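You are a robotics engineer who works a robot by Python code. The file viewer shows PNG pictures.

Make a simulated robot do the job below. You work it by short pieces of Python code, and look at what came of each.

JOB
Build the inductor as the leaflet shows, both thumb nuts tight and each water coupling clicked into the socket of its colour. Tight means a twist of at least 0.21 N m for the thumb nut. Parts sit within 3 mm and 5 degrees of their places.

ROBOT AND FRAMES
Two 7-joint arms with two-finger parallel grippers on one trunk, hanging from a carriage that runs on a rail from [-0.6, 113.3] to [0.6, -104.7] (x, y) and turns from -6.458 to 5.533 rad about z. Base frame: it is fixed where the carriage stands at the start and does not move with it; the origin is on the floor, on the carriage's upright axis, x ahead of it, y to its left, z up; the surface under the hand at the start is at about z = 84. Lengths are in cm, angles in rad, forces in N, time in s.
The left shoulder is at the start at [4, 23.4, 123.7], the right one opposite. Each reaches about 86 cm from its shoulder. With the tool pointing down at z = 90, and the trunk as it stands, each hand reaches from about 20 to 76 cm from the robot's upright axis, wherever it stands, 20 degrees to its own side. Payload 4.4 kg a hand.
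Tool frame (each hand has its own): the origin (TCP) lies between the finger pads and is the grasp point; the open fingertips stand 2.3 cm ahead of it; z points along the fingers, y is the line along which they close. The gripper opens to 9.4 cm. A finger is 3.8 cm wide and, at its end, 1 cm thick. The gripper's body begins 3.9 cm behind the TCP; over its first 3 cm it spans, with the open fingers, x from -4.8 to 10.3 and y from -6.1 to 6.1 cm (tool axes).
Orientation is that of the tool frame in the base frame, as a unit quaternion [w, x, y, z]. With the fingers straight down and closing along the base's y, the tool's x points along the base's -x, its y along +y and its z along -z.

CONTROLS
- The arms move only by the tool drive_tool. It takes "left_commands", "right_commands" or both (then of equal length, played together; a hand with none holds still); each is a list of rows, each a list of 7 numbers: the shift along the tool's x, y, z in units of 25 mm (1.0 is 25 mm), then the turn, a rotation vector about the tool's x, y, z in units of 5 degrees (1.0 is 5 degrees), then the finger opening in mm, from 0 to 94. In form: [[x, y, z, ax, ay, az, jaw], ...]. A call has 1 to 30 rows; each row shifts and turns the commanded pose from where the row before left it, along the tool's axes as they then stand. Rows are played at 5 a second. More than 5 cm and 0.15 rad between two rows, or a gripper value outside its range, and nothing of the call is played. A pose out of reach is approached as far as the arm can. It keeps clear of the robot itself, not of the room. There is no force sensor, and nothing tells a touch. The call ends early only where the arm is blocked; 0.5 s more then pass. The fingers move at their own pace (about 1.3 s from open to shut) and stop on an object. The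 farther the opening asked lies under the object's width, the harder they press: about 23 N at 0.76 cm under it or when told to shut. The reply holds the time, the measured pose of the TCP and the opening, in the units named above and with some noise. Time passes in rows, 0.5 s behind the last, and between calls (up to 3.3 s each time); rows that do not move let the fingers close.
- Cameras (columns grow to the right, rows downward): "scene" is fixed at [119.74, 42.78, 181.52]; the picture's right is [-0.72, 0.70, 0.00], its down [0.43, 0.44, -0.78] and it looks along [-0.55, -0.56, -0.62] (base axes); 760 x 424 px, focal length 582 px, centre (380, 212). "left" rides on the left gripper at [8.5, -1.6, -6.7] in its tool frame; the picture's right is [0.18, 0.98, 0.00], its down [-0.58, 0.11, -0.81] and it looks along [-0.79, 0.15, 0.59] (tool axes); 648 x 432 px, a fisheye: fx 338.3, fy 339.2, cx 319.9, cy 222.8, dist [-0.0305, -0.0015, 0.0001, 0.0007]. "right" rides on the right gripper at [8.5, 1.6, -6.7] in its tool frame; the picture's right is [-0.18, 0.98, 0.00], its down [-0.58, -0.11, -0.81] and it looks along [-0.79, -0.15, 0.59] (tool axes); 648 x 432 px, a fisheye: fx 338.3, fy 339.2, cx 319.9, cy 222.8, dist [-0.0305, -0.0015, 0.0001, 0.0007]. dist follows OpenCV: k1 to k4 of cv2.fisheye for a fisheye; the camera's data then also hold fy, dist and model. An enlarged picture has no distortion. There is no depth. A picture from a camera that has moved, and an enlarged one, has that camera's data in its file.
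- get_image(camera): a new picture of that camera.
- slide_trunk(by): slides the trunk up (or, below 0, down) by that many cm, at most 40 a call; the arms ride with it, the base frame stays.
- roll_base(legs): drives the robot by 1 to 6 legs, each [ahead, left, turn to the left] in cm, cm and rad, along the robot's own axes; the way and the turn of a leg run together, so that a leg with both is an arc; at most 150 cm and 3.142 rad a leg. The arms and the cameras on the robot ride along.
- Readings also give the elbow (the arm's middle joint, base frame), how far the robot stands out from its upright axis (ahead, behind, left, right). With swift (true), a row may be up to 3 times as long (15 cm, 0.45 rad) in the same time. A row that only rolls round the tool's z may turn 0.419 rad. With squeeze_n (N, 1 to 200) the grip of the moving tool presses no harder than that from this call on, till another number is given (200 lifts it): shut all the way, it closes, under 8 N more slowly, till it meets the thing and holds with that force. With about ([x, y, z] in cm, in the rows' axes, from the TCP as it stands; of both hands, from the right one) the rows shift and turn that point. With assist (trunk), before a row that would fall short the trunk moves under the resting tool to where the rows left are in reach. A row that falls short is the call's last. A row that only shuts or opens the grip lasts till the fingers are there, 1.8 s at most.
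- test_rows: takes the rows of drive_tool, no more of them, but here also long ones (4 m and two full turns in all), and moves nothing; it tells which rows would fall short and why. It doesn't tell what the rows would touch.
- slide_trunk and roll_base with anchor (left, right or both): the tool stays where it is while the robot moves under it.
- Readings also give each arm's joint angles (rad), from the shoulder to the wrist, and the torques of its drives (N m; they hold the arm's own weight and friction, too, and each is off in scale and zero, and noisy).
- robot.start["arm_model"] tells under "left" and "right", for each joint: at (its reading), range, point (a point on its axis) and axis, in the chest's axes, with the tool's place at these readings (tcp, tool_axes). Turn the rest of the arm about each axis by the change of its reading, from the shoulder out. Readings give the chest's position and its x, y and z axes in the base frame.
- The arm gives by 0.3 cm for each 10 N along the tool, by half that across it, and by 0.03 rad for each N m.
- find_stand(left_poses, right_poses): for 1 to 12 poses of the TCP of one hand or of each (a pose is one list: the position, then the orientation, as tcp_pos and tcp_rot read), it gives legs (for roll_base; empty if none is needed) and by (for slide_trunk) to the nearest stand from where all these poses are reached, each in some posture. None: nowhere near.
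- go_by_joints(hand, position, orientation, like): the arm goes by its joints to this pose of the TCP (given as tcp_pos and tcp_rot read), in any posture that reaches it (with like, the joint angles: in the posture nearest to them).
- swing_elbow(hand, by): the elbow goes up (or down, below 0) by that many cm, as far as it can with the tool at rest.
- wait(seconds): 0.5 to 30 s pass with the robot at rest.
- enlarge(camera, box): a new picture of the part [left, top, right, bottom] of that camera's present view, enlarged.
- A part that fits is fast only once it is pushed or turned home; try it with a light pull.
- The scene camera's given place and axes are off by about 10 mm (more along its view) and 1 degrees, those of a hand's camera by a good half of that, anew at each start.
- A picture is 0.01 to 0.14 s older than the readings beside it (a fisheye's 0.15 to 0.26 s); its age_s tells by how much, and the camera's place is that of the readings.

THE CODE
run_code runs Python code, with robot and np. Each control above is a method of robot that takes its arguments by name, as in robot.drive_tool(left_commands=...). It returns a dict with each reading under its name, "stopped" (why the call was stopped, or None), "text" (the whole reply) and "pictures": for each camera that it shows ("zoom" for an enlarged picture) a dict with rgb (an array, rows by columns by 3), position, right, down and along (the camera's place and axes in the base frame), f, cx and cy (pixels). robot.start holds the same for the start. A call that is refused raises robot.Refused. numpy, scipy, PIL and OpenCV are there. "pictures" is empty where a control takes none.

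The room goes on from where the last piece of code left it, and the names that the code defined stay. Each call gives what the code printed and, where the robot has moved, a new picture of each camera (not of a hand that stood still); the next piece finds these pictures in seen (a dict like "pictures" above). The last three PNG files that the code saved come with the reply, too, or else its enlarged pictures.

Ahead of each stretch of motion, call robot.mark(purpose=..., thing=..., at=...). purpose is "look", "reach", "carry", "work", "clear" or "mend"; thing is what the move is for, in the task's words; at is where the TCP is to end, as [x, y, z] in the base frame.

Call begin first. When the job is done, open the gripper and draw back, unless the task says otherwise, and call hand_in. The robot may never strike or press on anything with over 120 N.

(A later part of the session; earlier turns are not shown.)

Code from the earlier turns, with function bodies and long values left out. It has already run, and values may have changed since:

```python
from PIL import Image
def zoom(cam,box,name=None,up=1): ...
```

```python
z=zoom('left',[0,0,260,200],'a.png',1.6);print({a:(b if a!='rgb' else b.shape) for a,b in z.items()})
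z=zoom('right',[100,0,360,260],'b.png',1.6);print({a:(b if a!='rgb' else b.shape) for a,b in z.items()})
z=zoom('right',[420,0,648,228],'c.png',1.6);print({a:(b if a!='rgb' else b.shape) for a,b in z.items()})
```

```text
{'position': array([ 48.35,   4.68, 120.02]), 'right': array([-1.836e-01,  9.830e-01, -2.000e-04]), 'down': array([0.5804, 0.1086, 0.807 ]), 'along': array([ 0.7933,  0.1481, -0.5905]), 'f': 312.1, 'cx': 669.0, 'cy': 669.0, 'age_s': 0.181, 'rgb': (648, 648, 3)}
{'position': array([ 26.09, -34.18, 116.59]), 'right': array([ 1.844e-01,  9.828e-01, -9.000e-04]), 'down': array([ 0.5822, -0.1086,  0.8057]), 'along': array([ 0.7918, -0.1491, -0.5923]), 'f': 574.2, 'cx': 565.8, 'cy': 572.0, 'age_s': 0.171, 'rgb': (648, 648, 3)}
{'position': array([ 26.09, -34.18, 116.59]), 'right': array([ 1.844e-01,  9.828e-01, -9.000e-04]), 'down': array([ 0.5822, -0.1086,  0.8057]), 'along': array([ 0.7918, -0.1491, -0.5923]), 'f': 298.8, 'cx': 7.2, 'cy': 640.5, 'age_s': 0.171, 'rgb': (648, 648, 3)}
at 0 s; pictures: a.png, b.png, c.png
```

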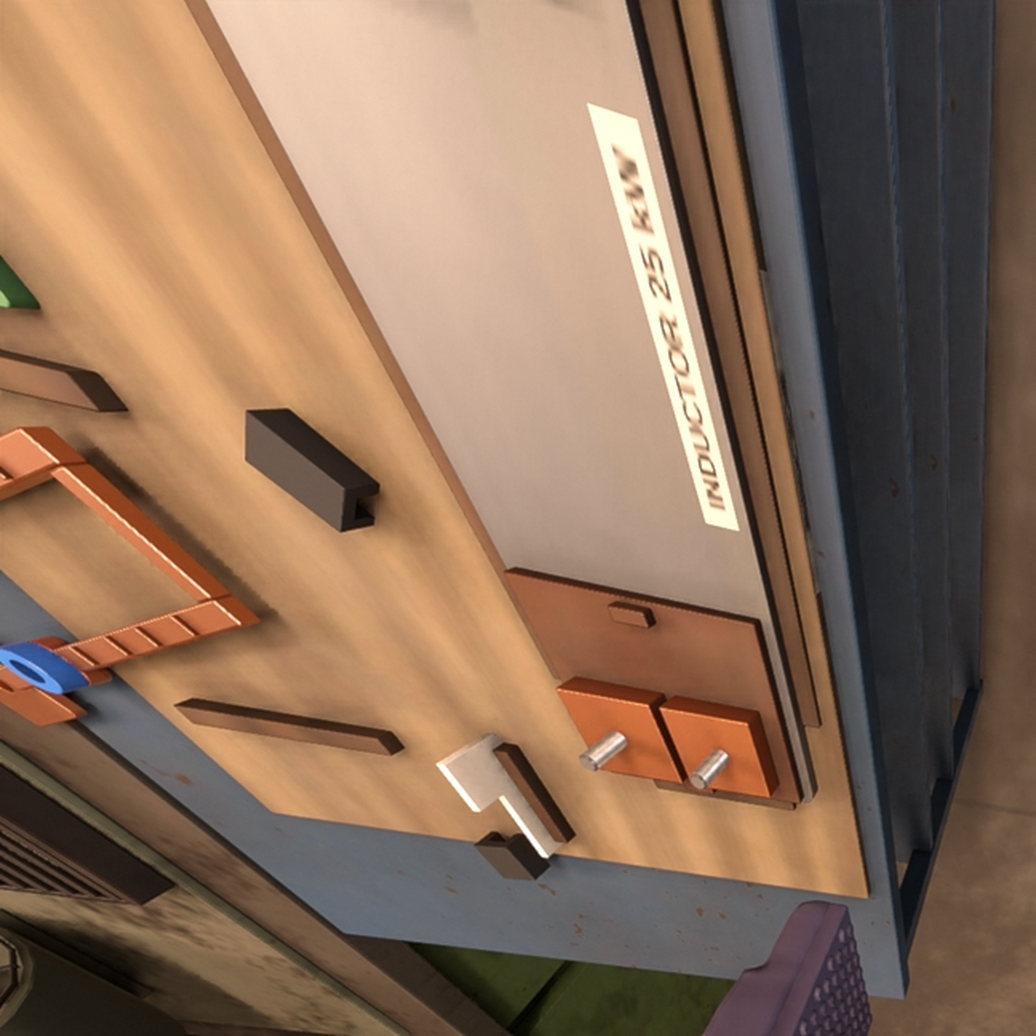

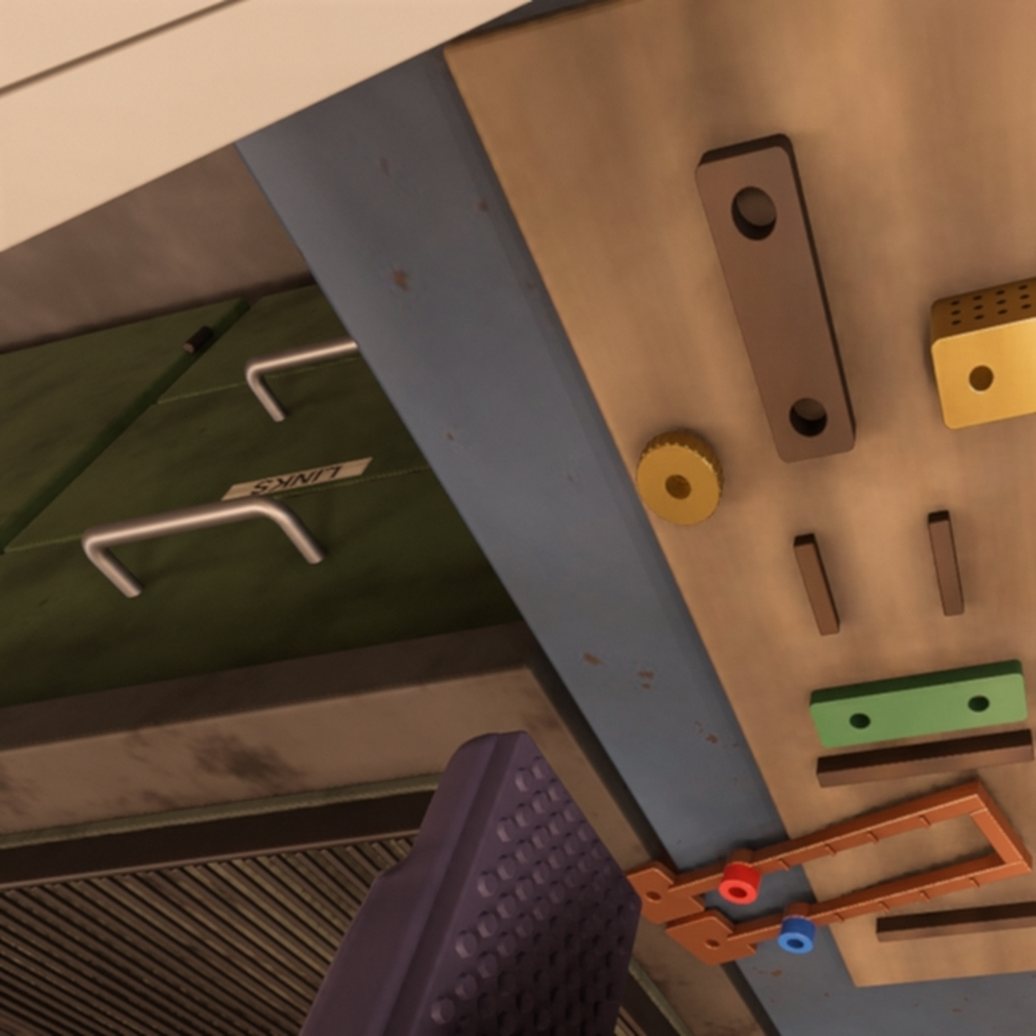

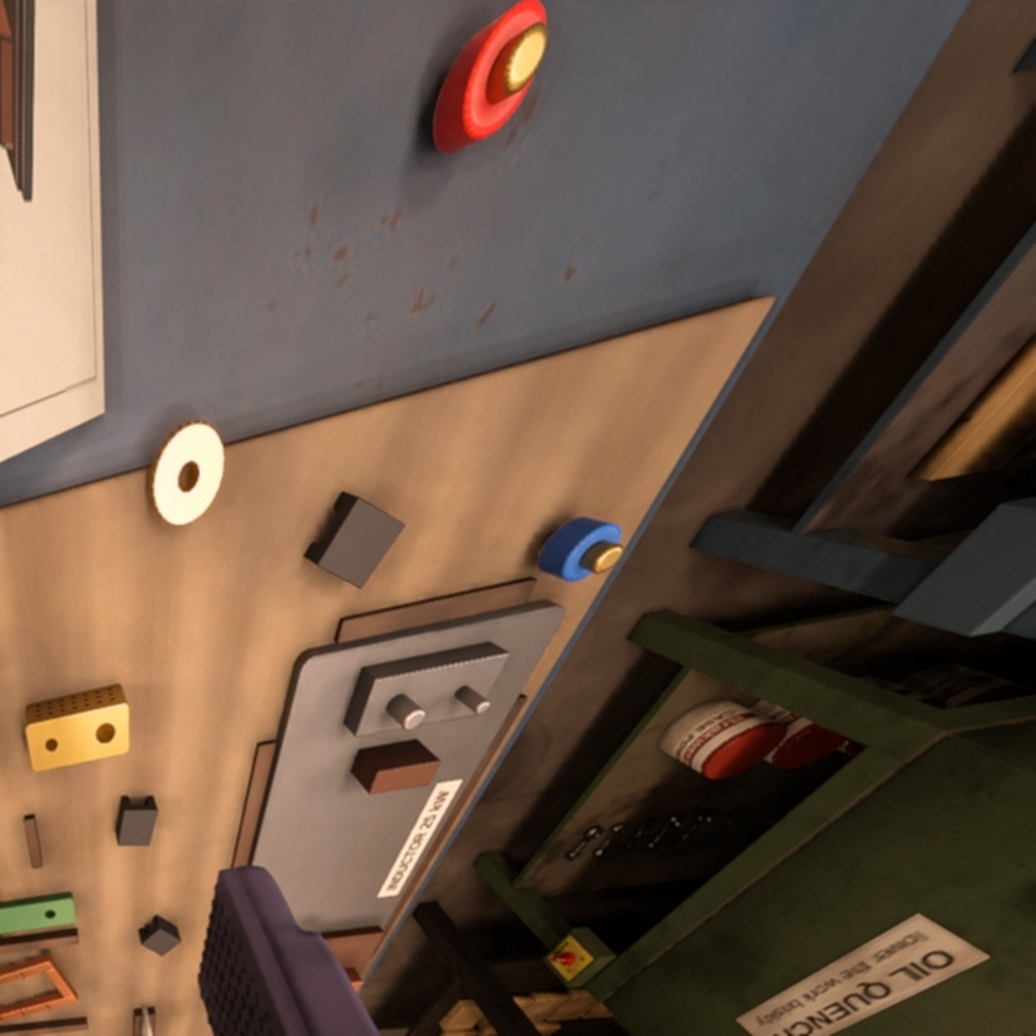

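```python
import pickle,os
from scipy.spatial.transform import Rotation as Rot
from scipy.optimize import least_squares
np.set_printoptions(precision=3,suppress=True,linewidth=160)
def camR(c):
    M=np.array([c['right'],c['down'],c['along']]).T
    u,s,vt=np.linalg.svd(M);return u@vt
def ray(c,uv):
    x=(uv[0]-c['cx'])/c['f'];y=(uv[1]-c['cy'])/c.get('fy',c['f'])
    if c.get('model')=='fisheye':
        td=np.hypot(x,y);k=c['dist'];t=td
        for _ in range(10): t=td/(1+k[0]*t**2+k[1]*t**4+k[2]*t**6+k[3]*t**8)
        d=np.array([np.sin(t)*x/td,np.sin(t)*y/td,np.cos(t)])
    else: d=np.array([x,y,1.]);d/=np.linalg.norm(d)
    return camR(c)@d
def proj(c,P):
    P=np.atleast_2d(P);q=(P-c['position'])@camR(c)
    if c.get('model')=='fisheye':
        r=np.hypot(q[:,0],q[:,1]);t=np.arctan2(r,q[:,2]);k=c['dist']
        td=t*(1+k[0]*t**2+k[1]*t**4+k[2]*t**6+k[3]*t**8)
        return np.c_[c['cx']+c['f']*td*q[:,0]/r,c['cy']+c['fy']*td*q[:,1]/r]
    return np.c_[c['cx']+c['f']*q[:,0]/q[:,2],c['cy']+c['f']*q[:,1]/q[:,2]]
def onz(c,uv,z):
    d=ray(c,uv);return c['position']+d*(z-c['position'][2])/d[2]
def tri(obs):
    A=np.zeros((3,3));b=np.zeros(3)
    for c,uv in obs:
        d=ray(c,uv);M=np.eye(3)-np.outer(d,d);A+=M;b+=M@c['position']
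    P=np.linalg.solve(A,b)
    return P,[np.linalg.norm(np.cross(P-c['position'],ray(c,uv))) for c,uv in obs]
S0=robot.start['pictures']
Z={}
for n,b in dict(sA=[240,225,365,295],sB=[335,200,460,270],sC=[280,275,410,348],sD=[350,285,475,355],sE=[410,225,535,295],sF=[320,325,445,395]).items():
    Z[n]=zoom('scene',b); print(n,Z[n]['f'],Z[n]['cx'],Z[n]['cy'])
Z['r1']=zoom('right',[200,0,600,267]);print(Z['r1']['f'],Z['r1']['cx'],Z['r1']['cy'])
Z['r2']=zoom('right',[420,0,648,228])
Z['l1']=zoom('left',[0,0,260,200])
def P2(n,u,v,s=2): return (Z[n],((u+.5)/s-.5,(v+.5)/s-.5))
print('big pin',tri([P2('sE',597,392),P2('r1',845,568)]))
print('small pin',tri([P2('sE',721,470),P2('r1',940,551)]))
print('nut1',tri([P2('sB',1388,331),P2('r1',537,236)]))
print('nut2',tri([P2('sB',438,193),P2('r1',134,681)]))
print('brass big',tri([P2('sB',972,387),P2('r1',424,588)]))
print('brass small',tri([P2('sB',864,321),P2('r1',349,603)]))
print('holder1',tri([P2('sB',824,162),P2('r1',187,486)]))
print('holder2',tri([P2('sB',642,277),P2('r1',226,632)]))
print('green1',tri([P2('sB',144,542),P2('r1',263,848)]))
print('green2',tri([P2('sB',319,665),P2('r1',348,835)]))
print('redsock',tri([P2('sA',645,223),P2('r1',177,968)]))
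print('bluesock',tri([P2('sA',497,375),P2('r1',217,1005)]))
print('board far corner',tri([P2('sA',197,711),P2('r1',260,1036),P2('l1',272,812,1.6)]))
print('stud1',tri([P2('sD',361,227),P2('l1',588,762,1.6)]))
print('stud2',tri([P2('sD',580,394),P2('l1',699,781,1.6)]))
print('coil corner',tri([P2('sA',1117,608),P2('r1',383,953),P2('l1',243,626,1.6)]))
```

```text
sA 3528.1 849.4 -78.7
sB 3528.1 274.0 72.7
sC 3383.1 583.3 -365.9
sD 3528.1 183.1 -442.2
sE 3528.1 -180.3 -78.7
sF 3528.1 364.9 -684.5
327.0 147.4 493.0
big pin (array([ 39.027, -15.695,  90.409]), [np.float64(1.0423730975963115), np.float64(1.0423730975963106)])
small pin (array([ 39.069, -12.634,  90.409]), [np.float64(1.0221870221355027), np.float64(1.0221870221354963)])
nut1 (array([ 29.133, -26.761,  87.062]), [np.float64(1.0729515432395884), np.float64(1.0729515432395822)])
nut2 (array([ 39.837, -43.614,  87.636]), [np.float64(0.7688265126979511), np.float64(0.7688265126979363)])
brass big (array([ 37.693, -30.537,  88.645]), [np.float64(0.9844784165846959), np.float64(0.9844784165846915)])
brass small (array([ 37.7  , -33.508,  88.709]), [np.float64(0.9563697496493622), np.float64(0.9563697496493463)])
holder1 (array([ 33.209, -38.881,  87.396]), [np.float64(0.9271741166958104), np.float64(0.9271741166958024)])
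holder2 (array([ 38.575, -38.921,  87.309]), [np.float64(0.8783434316684907), np.float64(0.8783434316684957)])
green1 (array([ 51.211, -40.275,  86.875]), [np.float64(0.7649015637050038), np.float64(0.7649015637050209)])
green2 (array([ 51.199, -35.197,  86.783]), [np.float64(0.8140035006790205), np.float64(0.8140035006790334)])
redsock (array([ 60.637, -48.908,  87.561]), [np.float64(0.5132269923646398), np.float64(0.5132269923646475)])
bluesock (array([ 65.517, -47.329,  87.622]), [np.float64(0.5486687883767353), np.float64(0.5486687883767218)])
board far corner (array([ 74.446, -45.753,  85.54 ]), [np.float64(0.765467945265501), np.float64(0.722968765967613), np.float64(0.6714783121614037)])
stud1 (array([ 63.089, -15.868,  93.611]), [np.float64(0.41437397342177673), np.float64(0.4143739734217825)])
stud2 (array([ 63.05 , -10.899,  93.531]), [np.float64(0.5132714343495349), np.float64(0.5132714343495295)])
coil corner (array([ 61.821, -33.894,  87.87 ]), [np.float64(1.0114266393480285), np.float64(0.8199648199600668), np.float64(0.7359155839996544)])
at 0 s; pictures: 022_zoom.png, 023_zoom.png, 024_zoom.png
```

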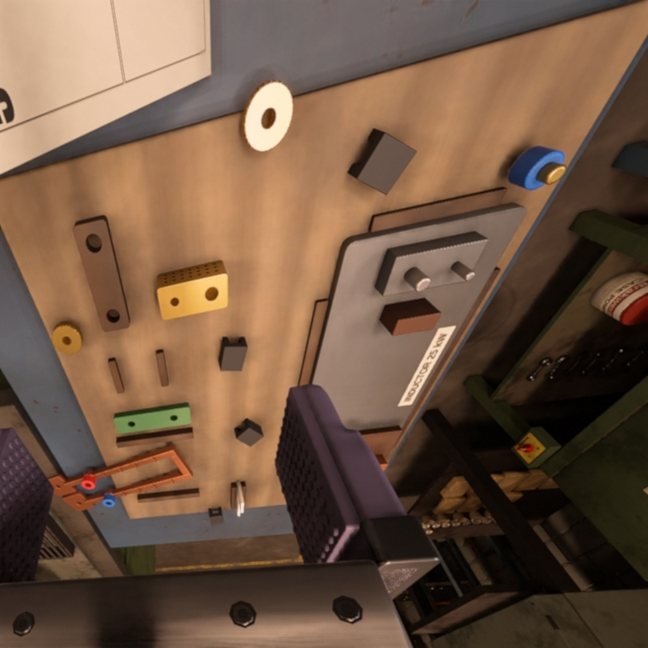

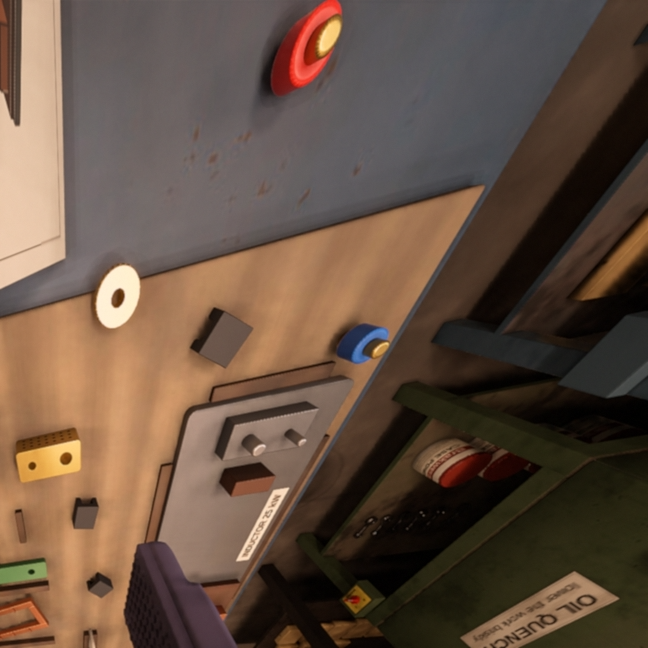

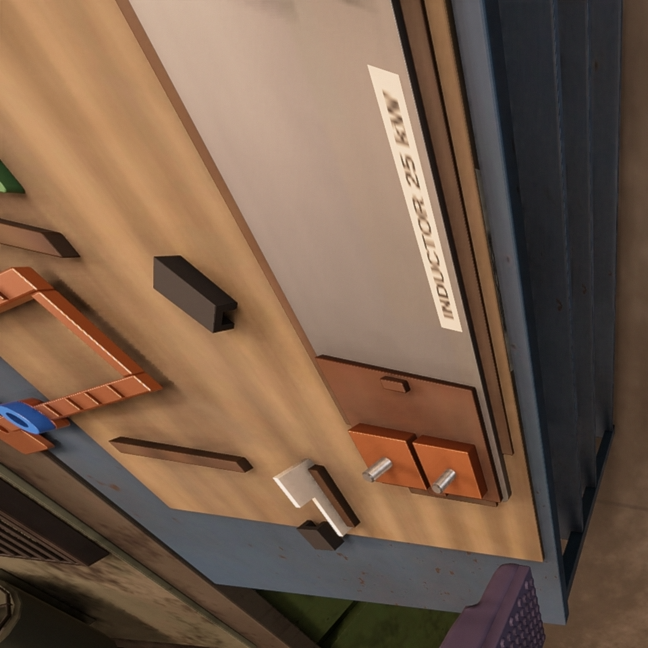

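```python
import time
for i in range(4):
    r=robot.get_image(camera='right'); c=r['pictures']['right']; print(r['text'][:200].replace('\n',' | '),c['position'],c['along'],c['age_s'])
print(r.keys())
Z['rf1']=zoom('right',[90,140,270,320],'a.png',1.6)
Z['rf2']=zoom('right',[400,110,600,310],'b.png',1.6)
Z['sL']=zoom('scene',[370,40,640,240],'c.png',2)
```

```text
taken [ 26.09 -34.18 116.59] [ 0.792 -0.149 -0.592] 0.171
taken [ 26.09 -34.18 116.59] [ 0.792 -0.149 -0.592] 0.171
taken [ 26.09 -34.18 116.59] [ 0.792 -0.149 -0.592] 0.171
taken [ 26.09 -34.18 116.59] [ 0.792 -0.149 -0.592] 0.171
dict_keys(['stopped', 'text', 'taken', 'pictures'])
at 0 s; pictures: a.png, b.png, c.png
```

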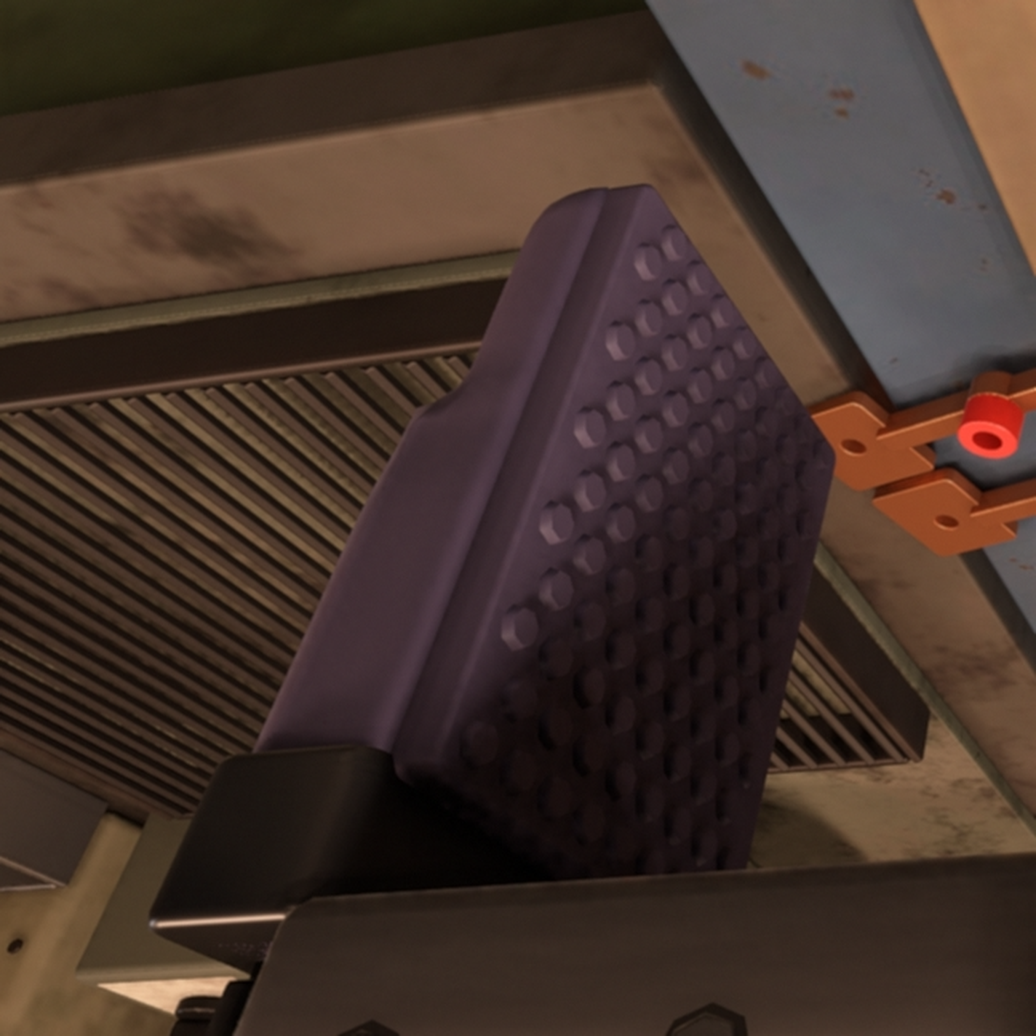

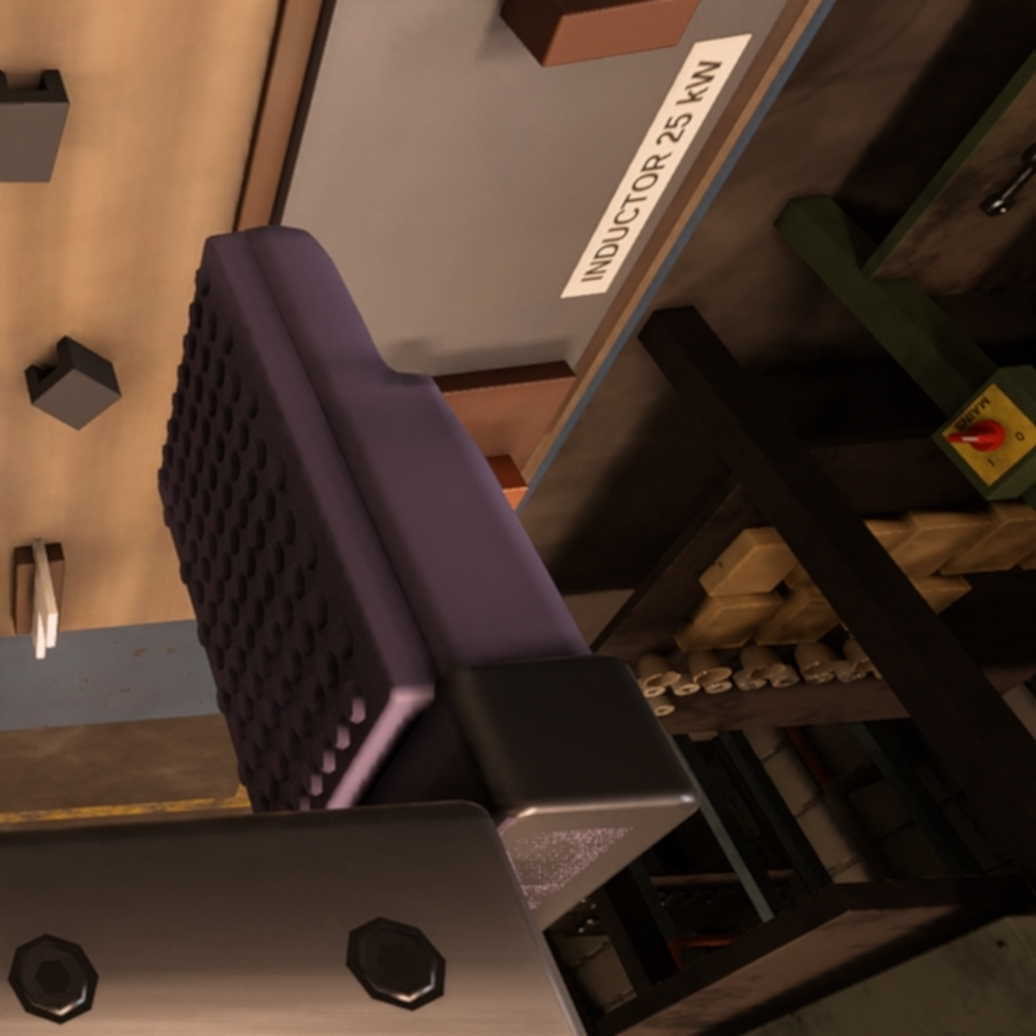

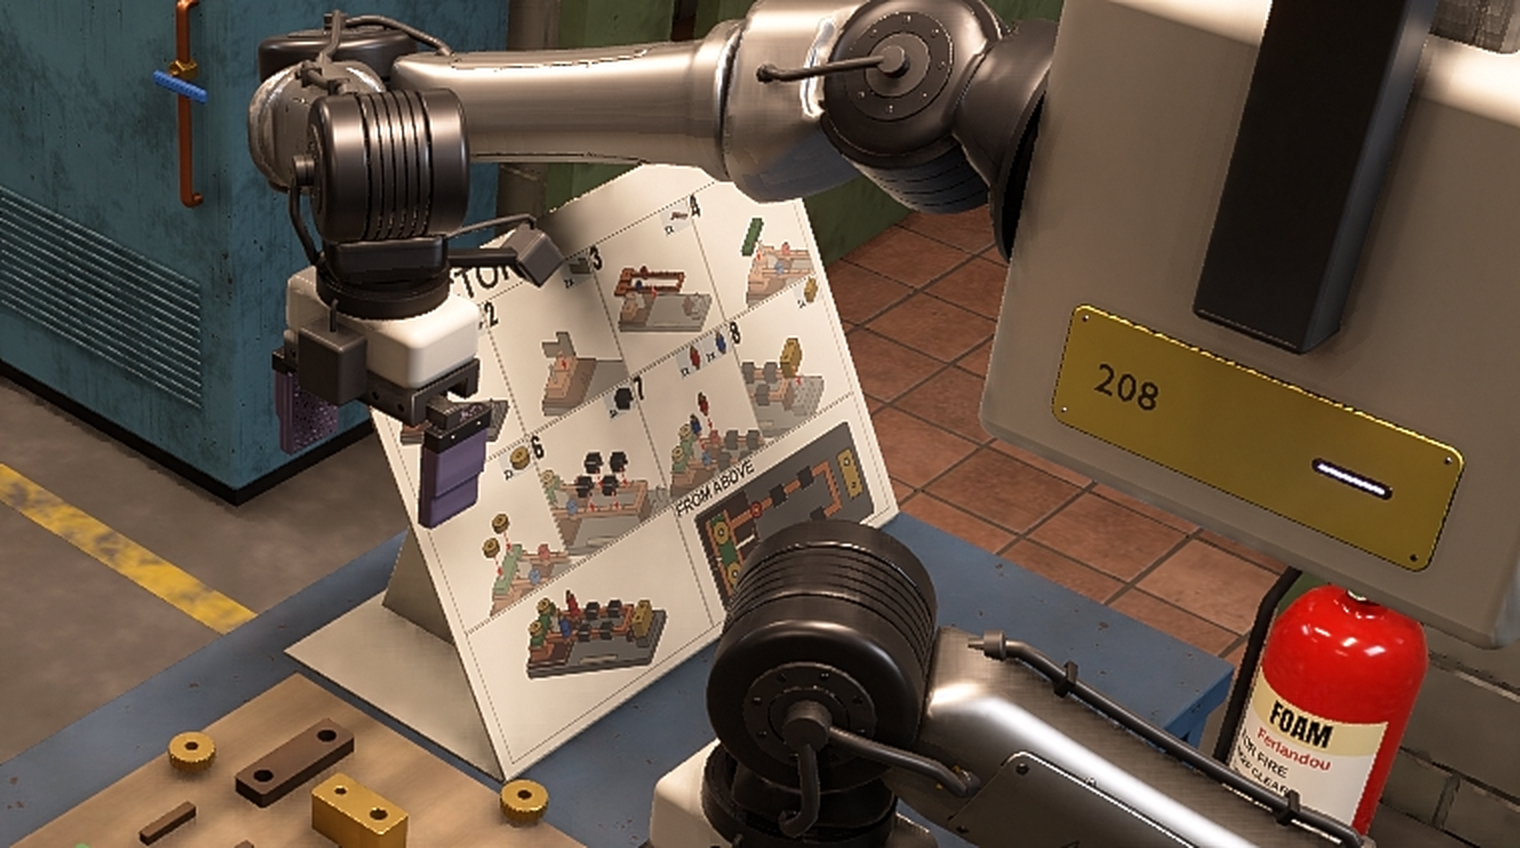

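```python
def Rq(q): return Rot.from_quat([q[1],q[2],q[3],q[0]]).as_matrix()
def qR(R):
    q=Rot.from_matrix(R).as_quat();return [float(q[3]),float(q[0]),float(q[1]),float(q[2])]
st=robot.start
for h in ['left','right']:
    R=Rq(st[h+'_tcp_rot']);p=np.array(st[h+'_tcp_pos']);c=S0[h]
    print(h,st[h+'_tcp_rot'],st[h+'_tcp_pos'],R.T@(c['position']-p),'\n',R.T@camR(c))
def intool(c,h,st):
    R=Rq(st[h+'_tcp_rot']);p=np.array(st[h+'_tcp_pos'])
    d=dict(c);d['position']=R.T@(c['position']-p)
    for k in ['right','down','along']: d[k]=R.T@c[k]
    return d
def ony(c,uv,y,ax=1):
    d=ray(c,uv);return c['position']+d*(y-c['position'][ax])/d[ax]
for n,u,v,y in [('rf1',650,185,-4.7),('rf1',834,455,-4.7),('rf2',208,238,4.7),('rf2',160,480,4.7),('rf1',418,775,-4.7),('rf2',397,692,4.7)]:
    c,uv=P2(n,u,v,1.6);print(n,ony(intool(c,'right',st),uv,y))
Z['lf1']=zoom('left',[50,110,250,310],'a.png',1.6)
Z['lf2']=zoom('left',[380,140,560,320],'b.png',1.6)
Z['sG']=zoom('scene',[440,225,565,320],'c.png',2)
```

```text
left [0.0, 0.0, 1.0, -0.001] [56.96, 6.21, 113.05] [ 8.61  -1.544 -6.967] 
 [[ 0.184 -0.58  -0.793]
 [ 0.983  0.107  0.149]
 [-0.002 -0.807  0.59 ]]
right [0.0, 0.0, 1.0, -0.001] [34.58, -35.7, 109.95] [ 8.49   1.507 -6.643] 
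 [[-0.184 -0.582 -0.792]
 [ 0.983 -0.11  -0.148]
 [-0.001 -0.806  0.593]]
rf1 [ 1.51  -4.7    2.145]
rf1 [-2.07  -4.7    2.107]
rf2 [1.567 4.7   1.964]
rf2 [-1.959  4.7    2.014]
rf1 [ 1.677 -4.7   -3.017]
rf2 [ 1.534  4.7   -2.964]
at 0 s; pictures: a.png, b.png, c.png
```

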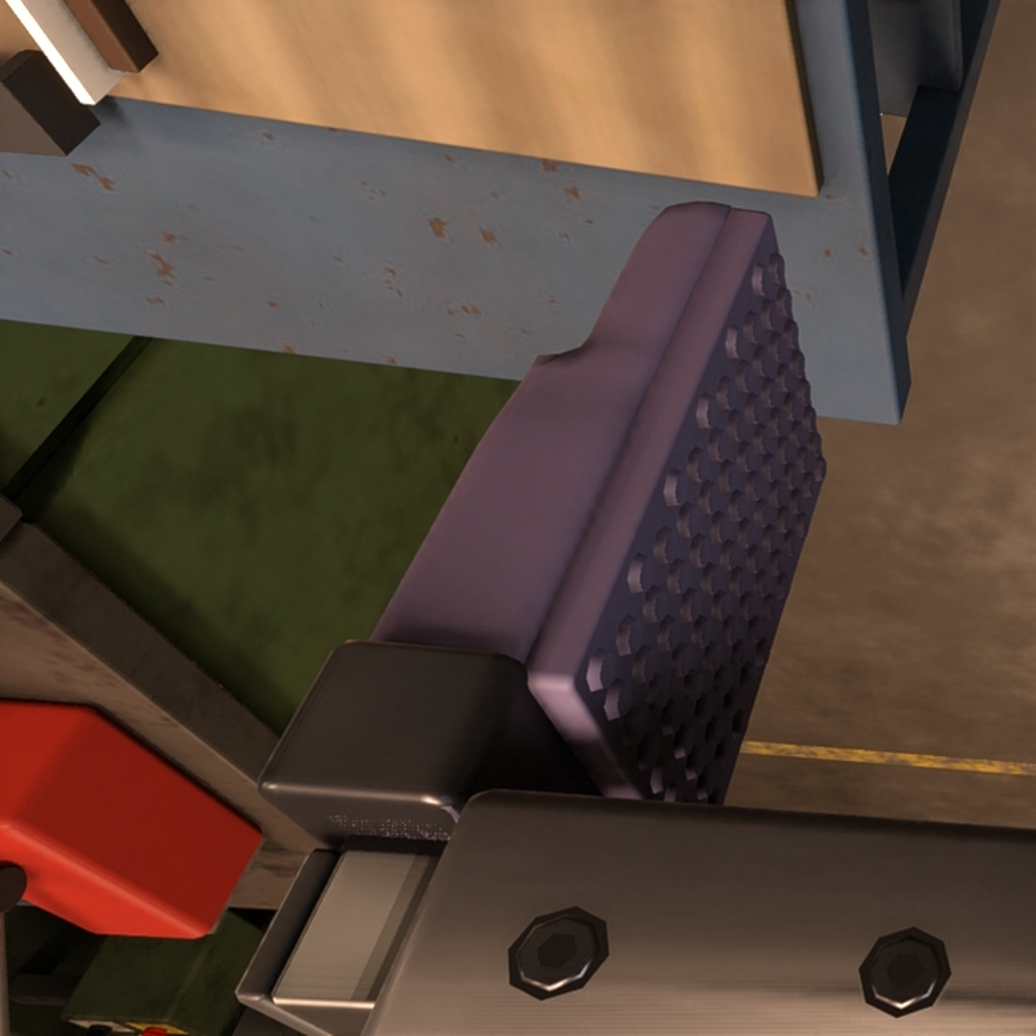

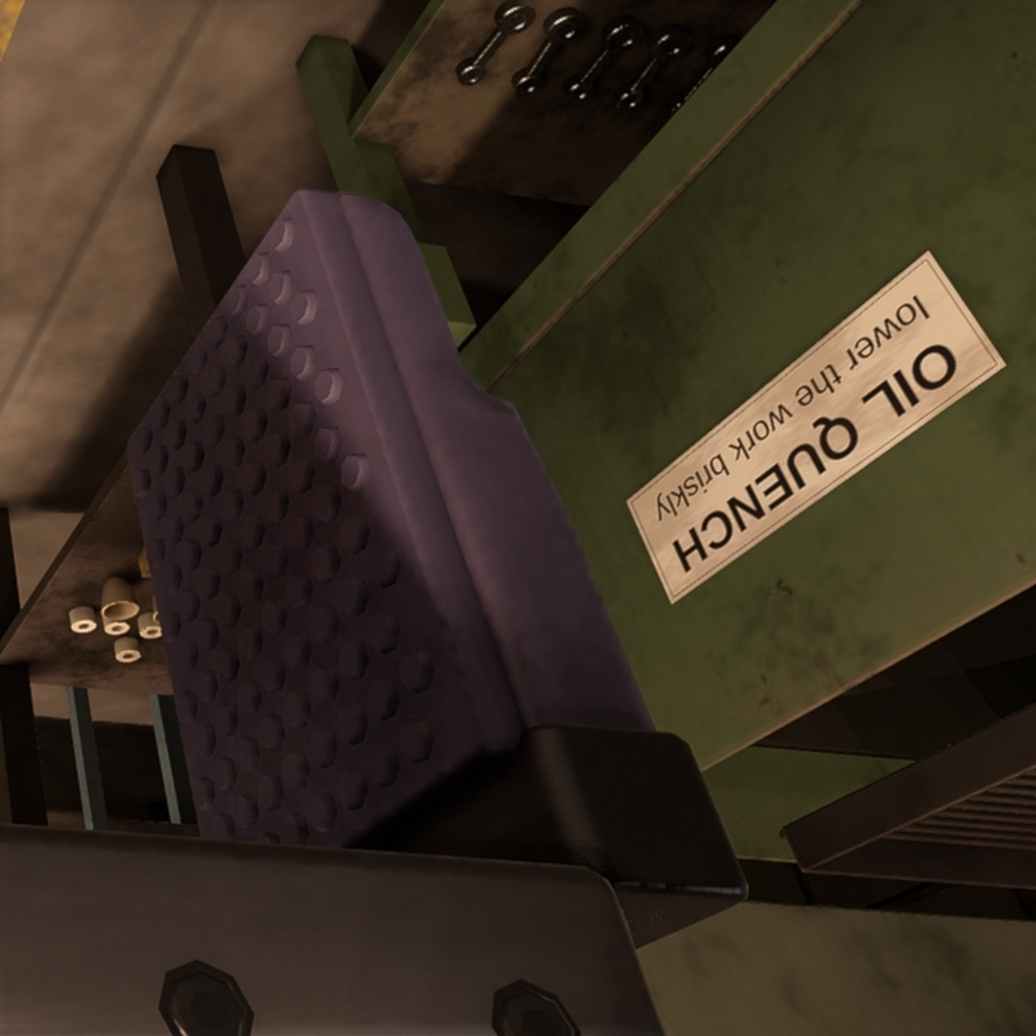

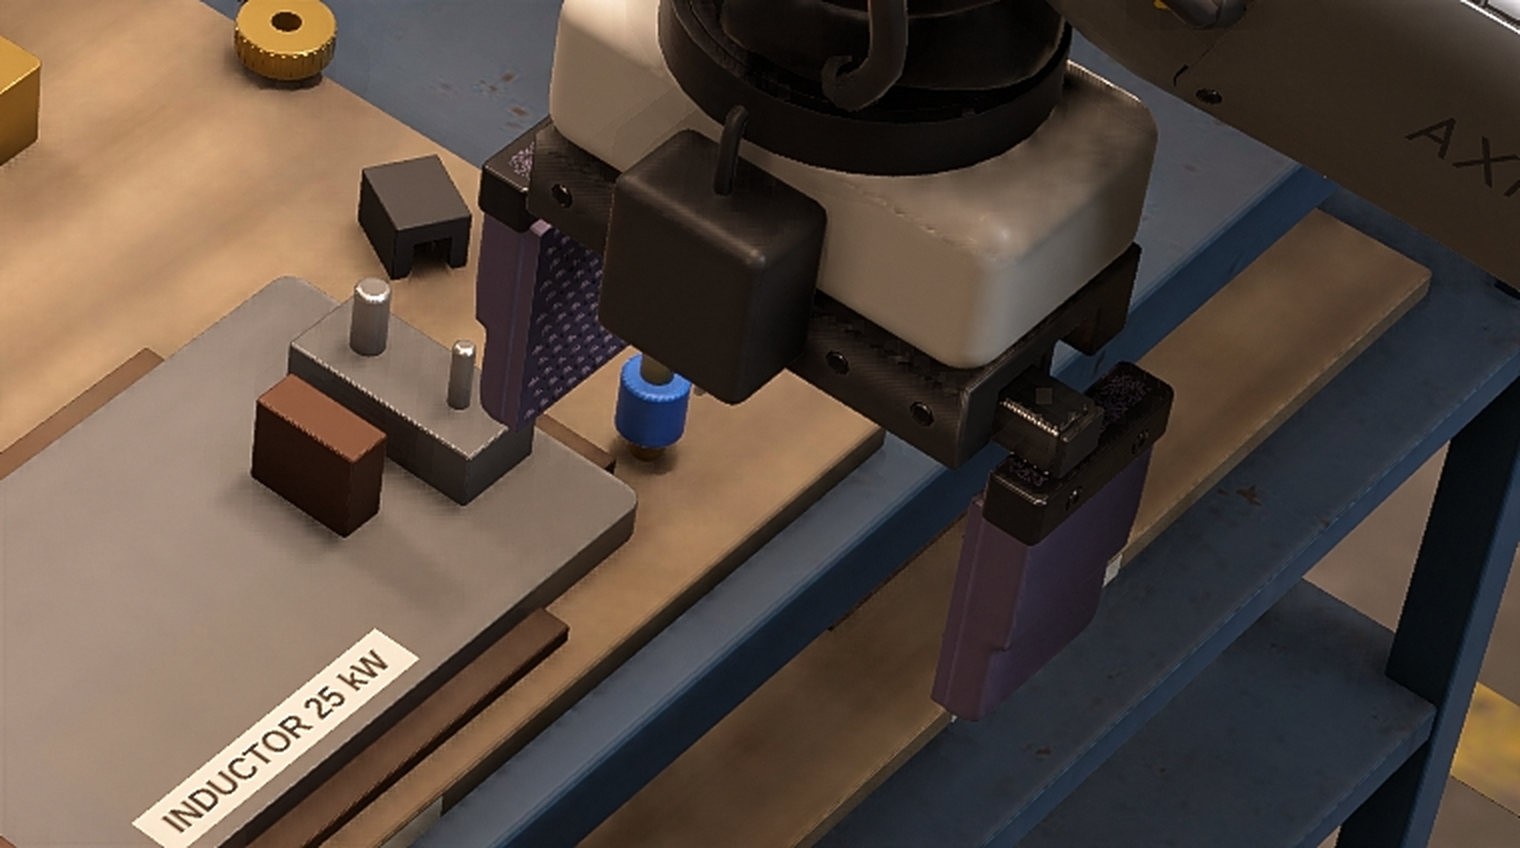

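```python
Z['sH']=zoom('scene',[370,105,495,175],'a.png',2)
Z['r3']=zoom('right',[270,130,450,270],'b.png',2)
Z['r4']=zoom('right',[450,0,600,150],'c.png',2)
```

```text
at 0 s; pictures: a.png, b.png, c.png
```

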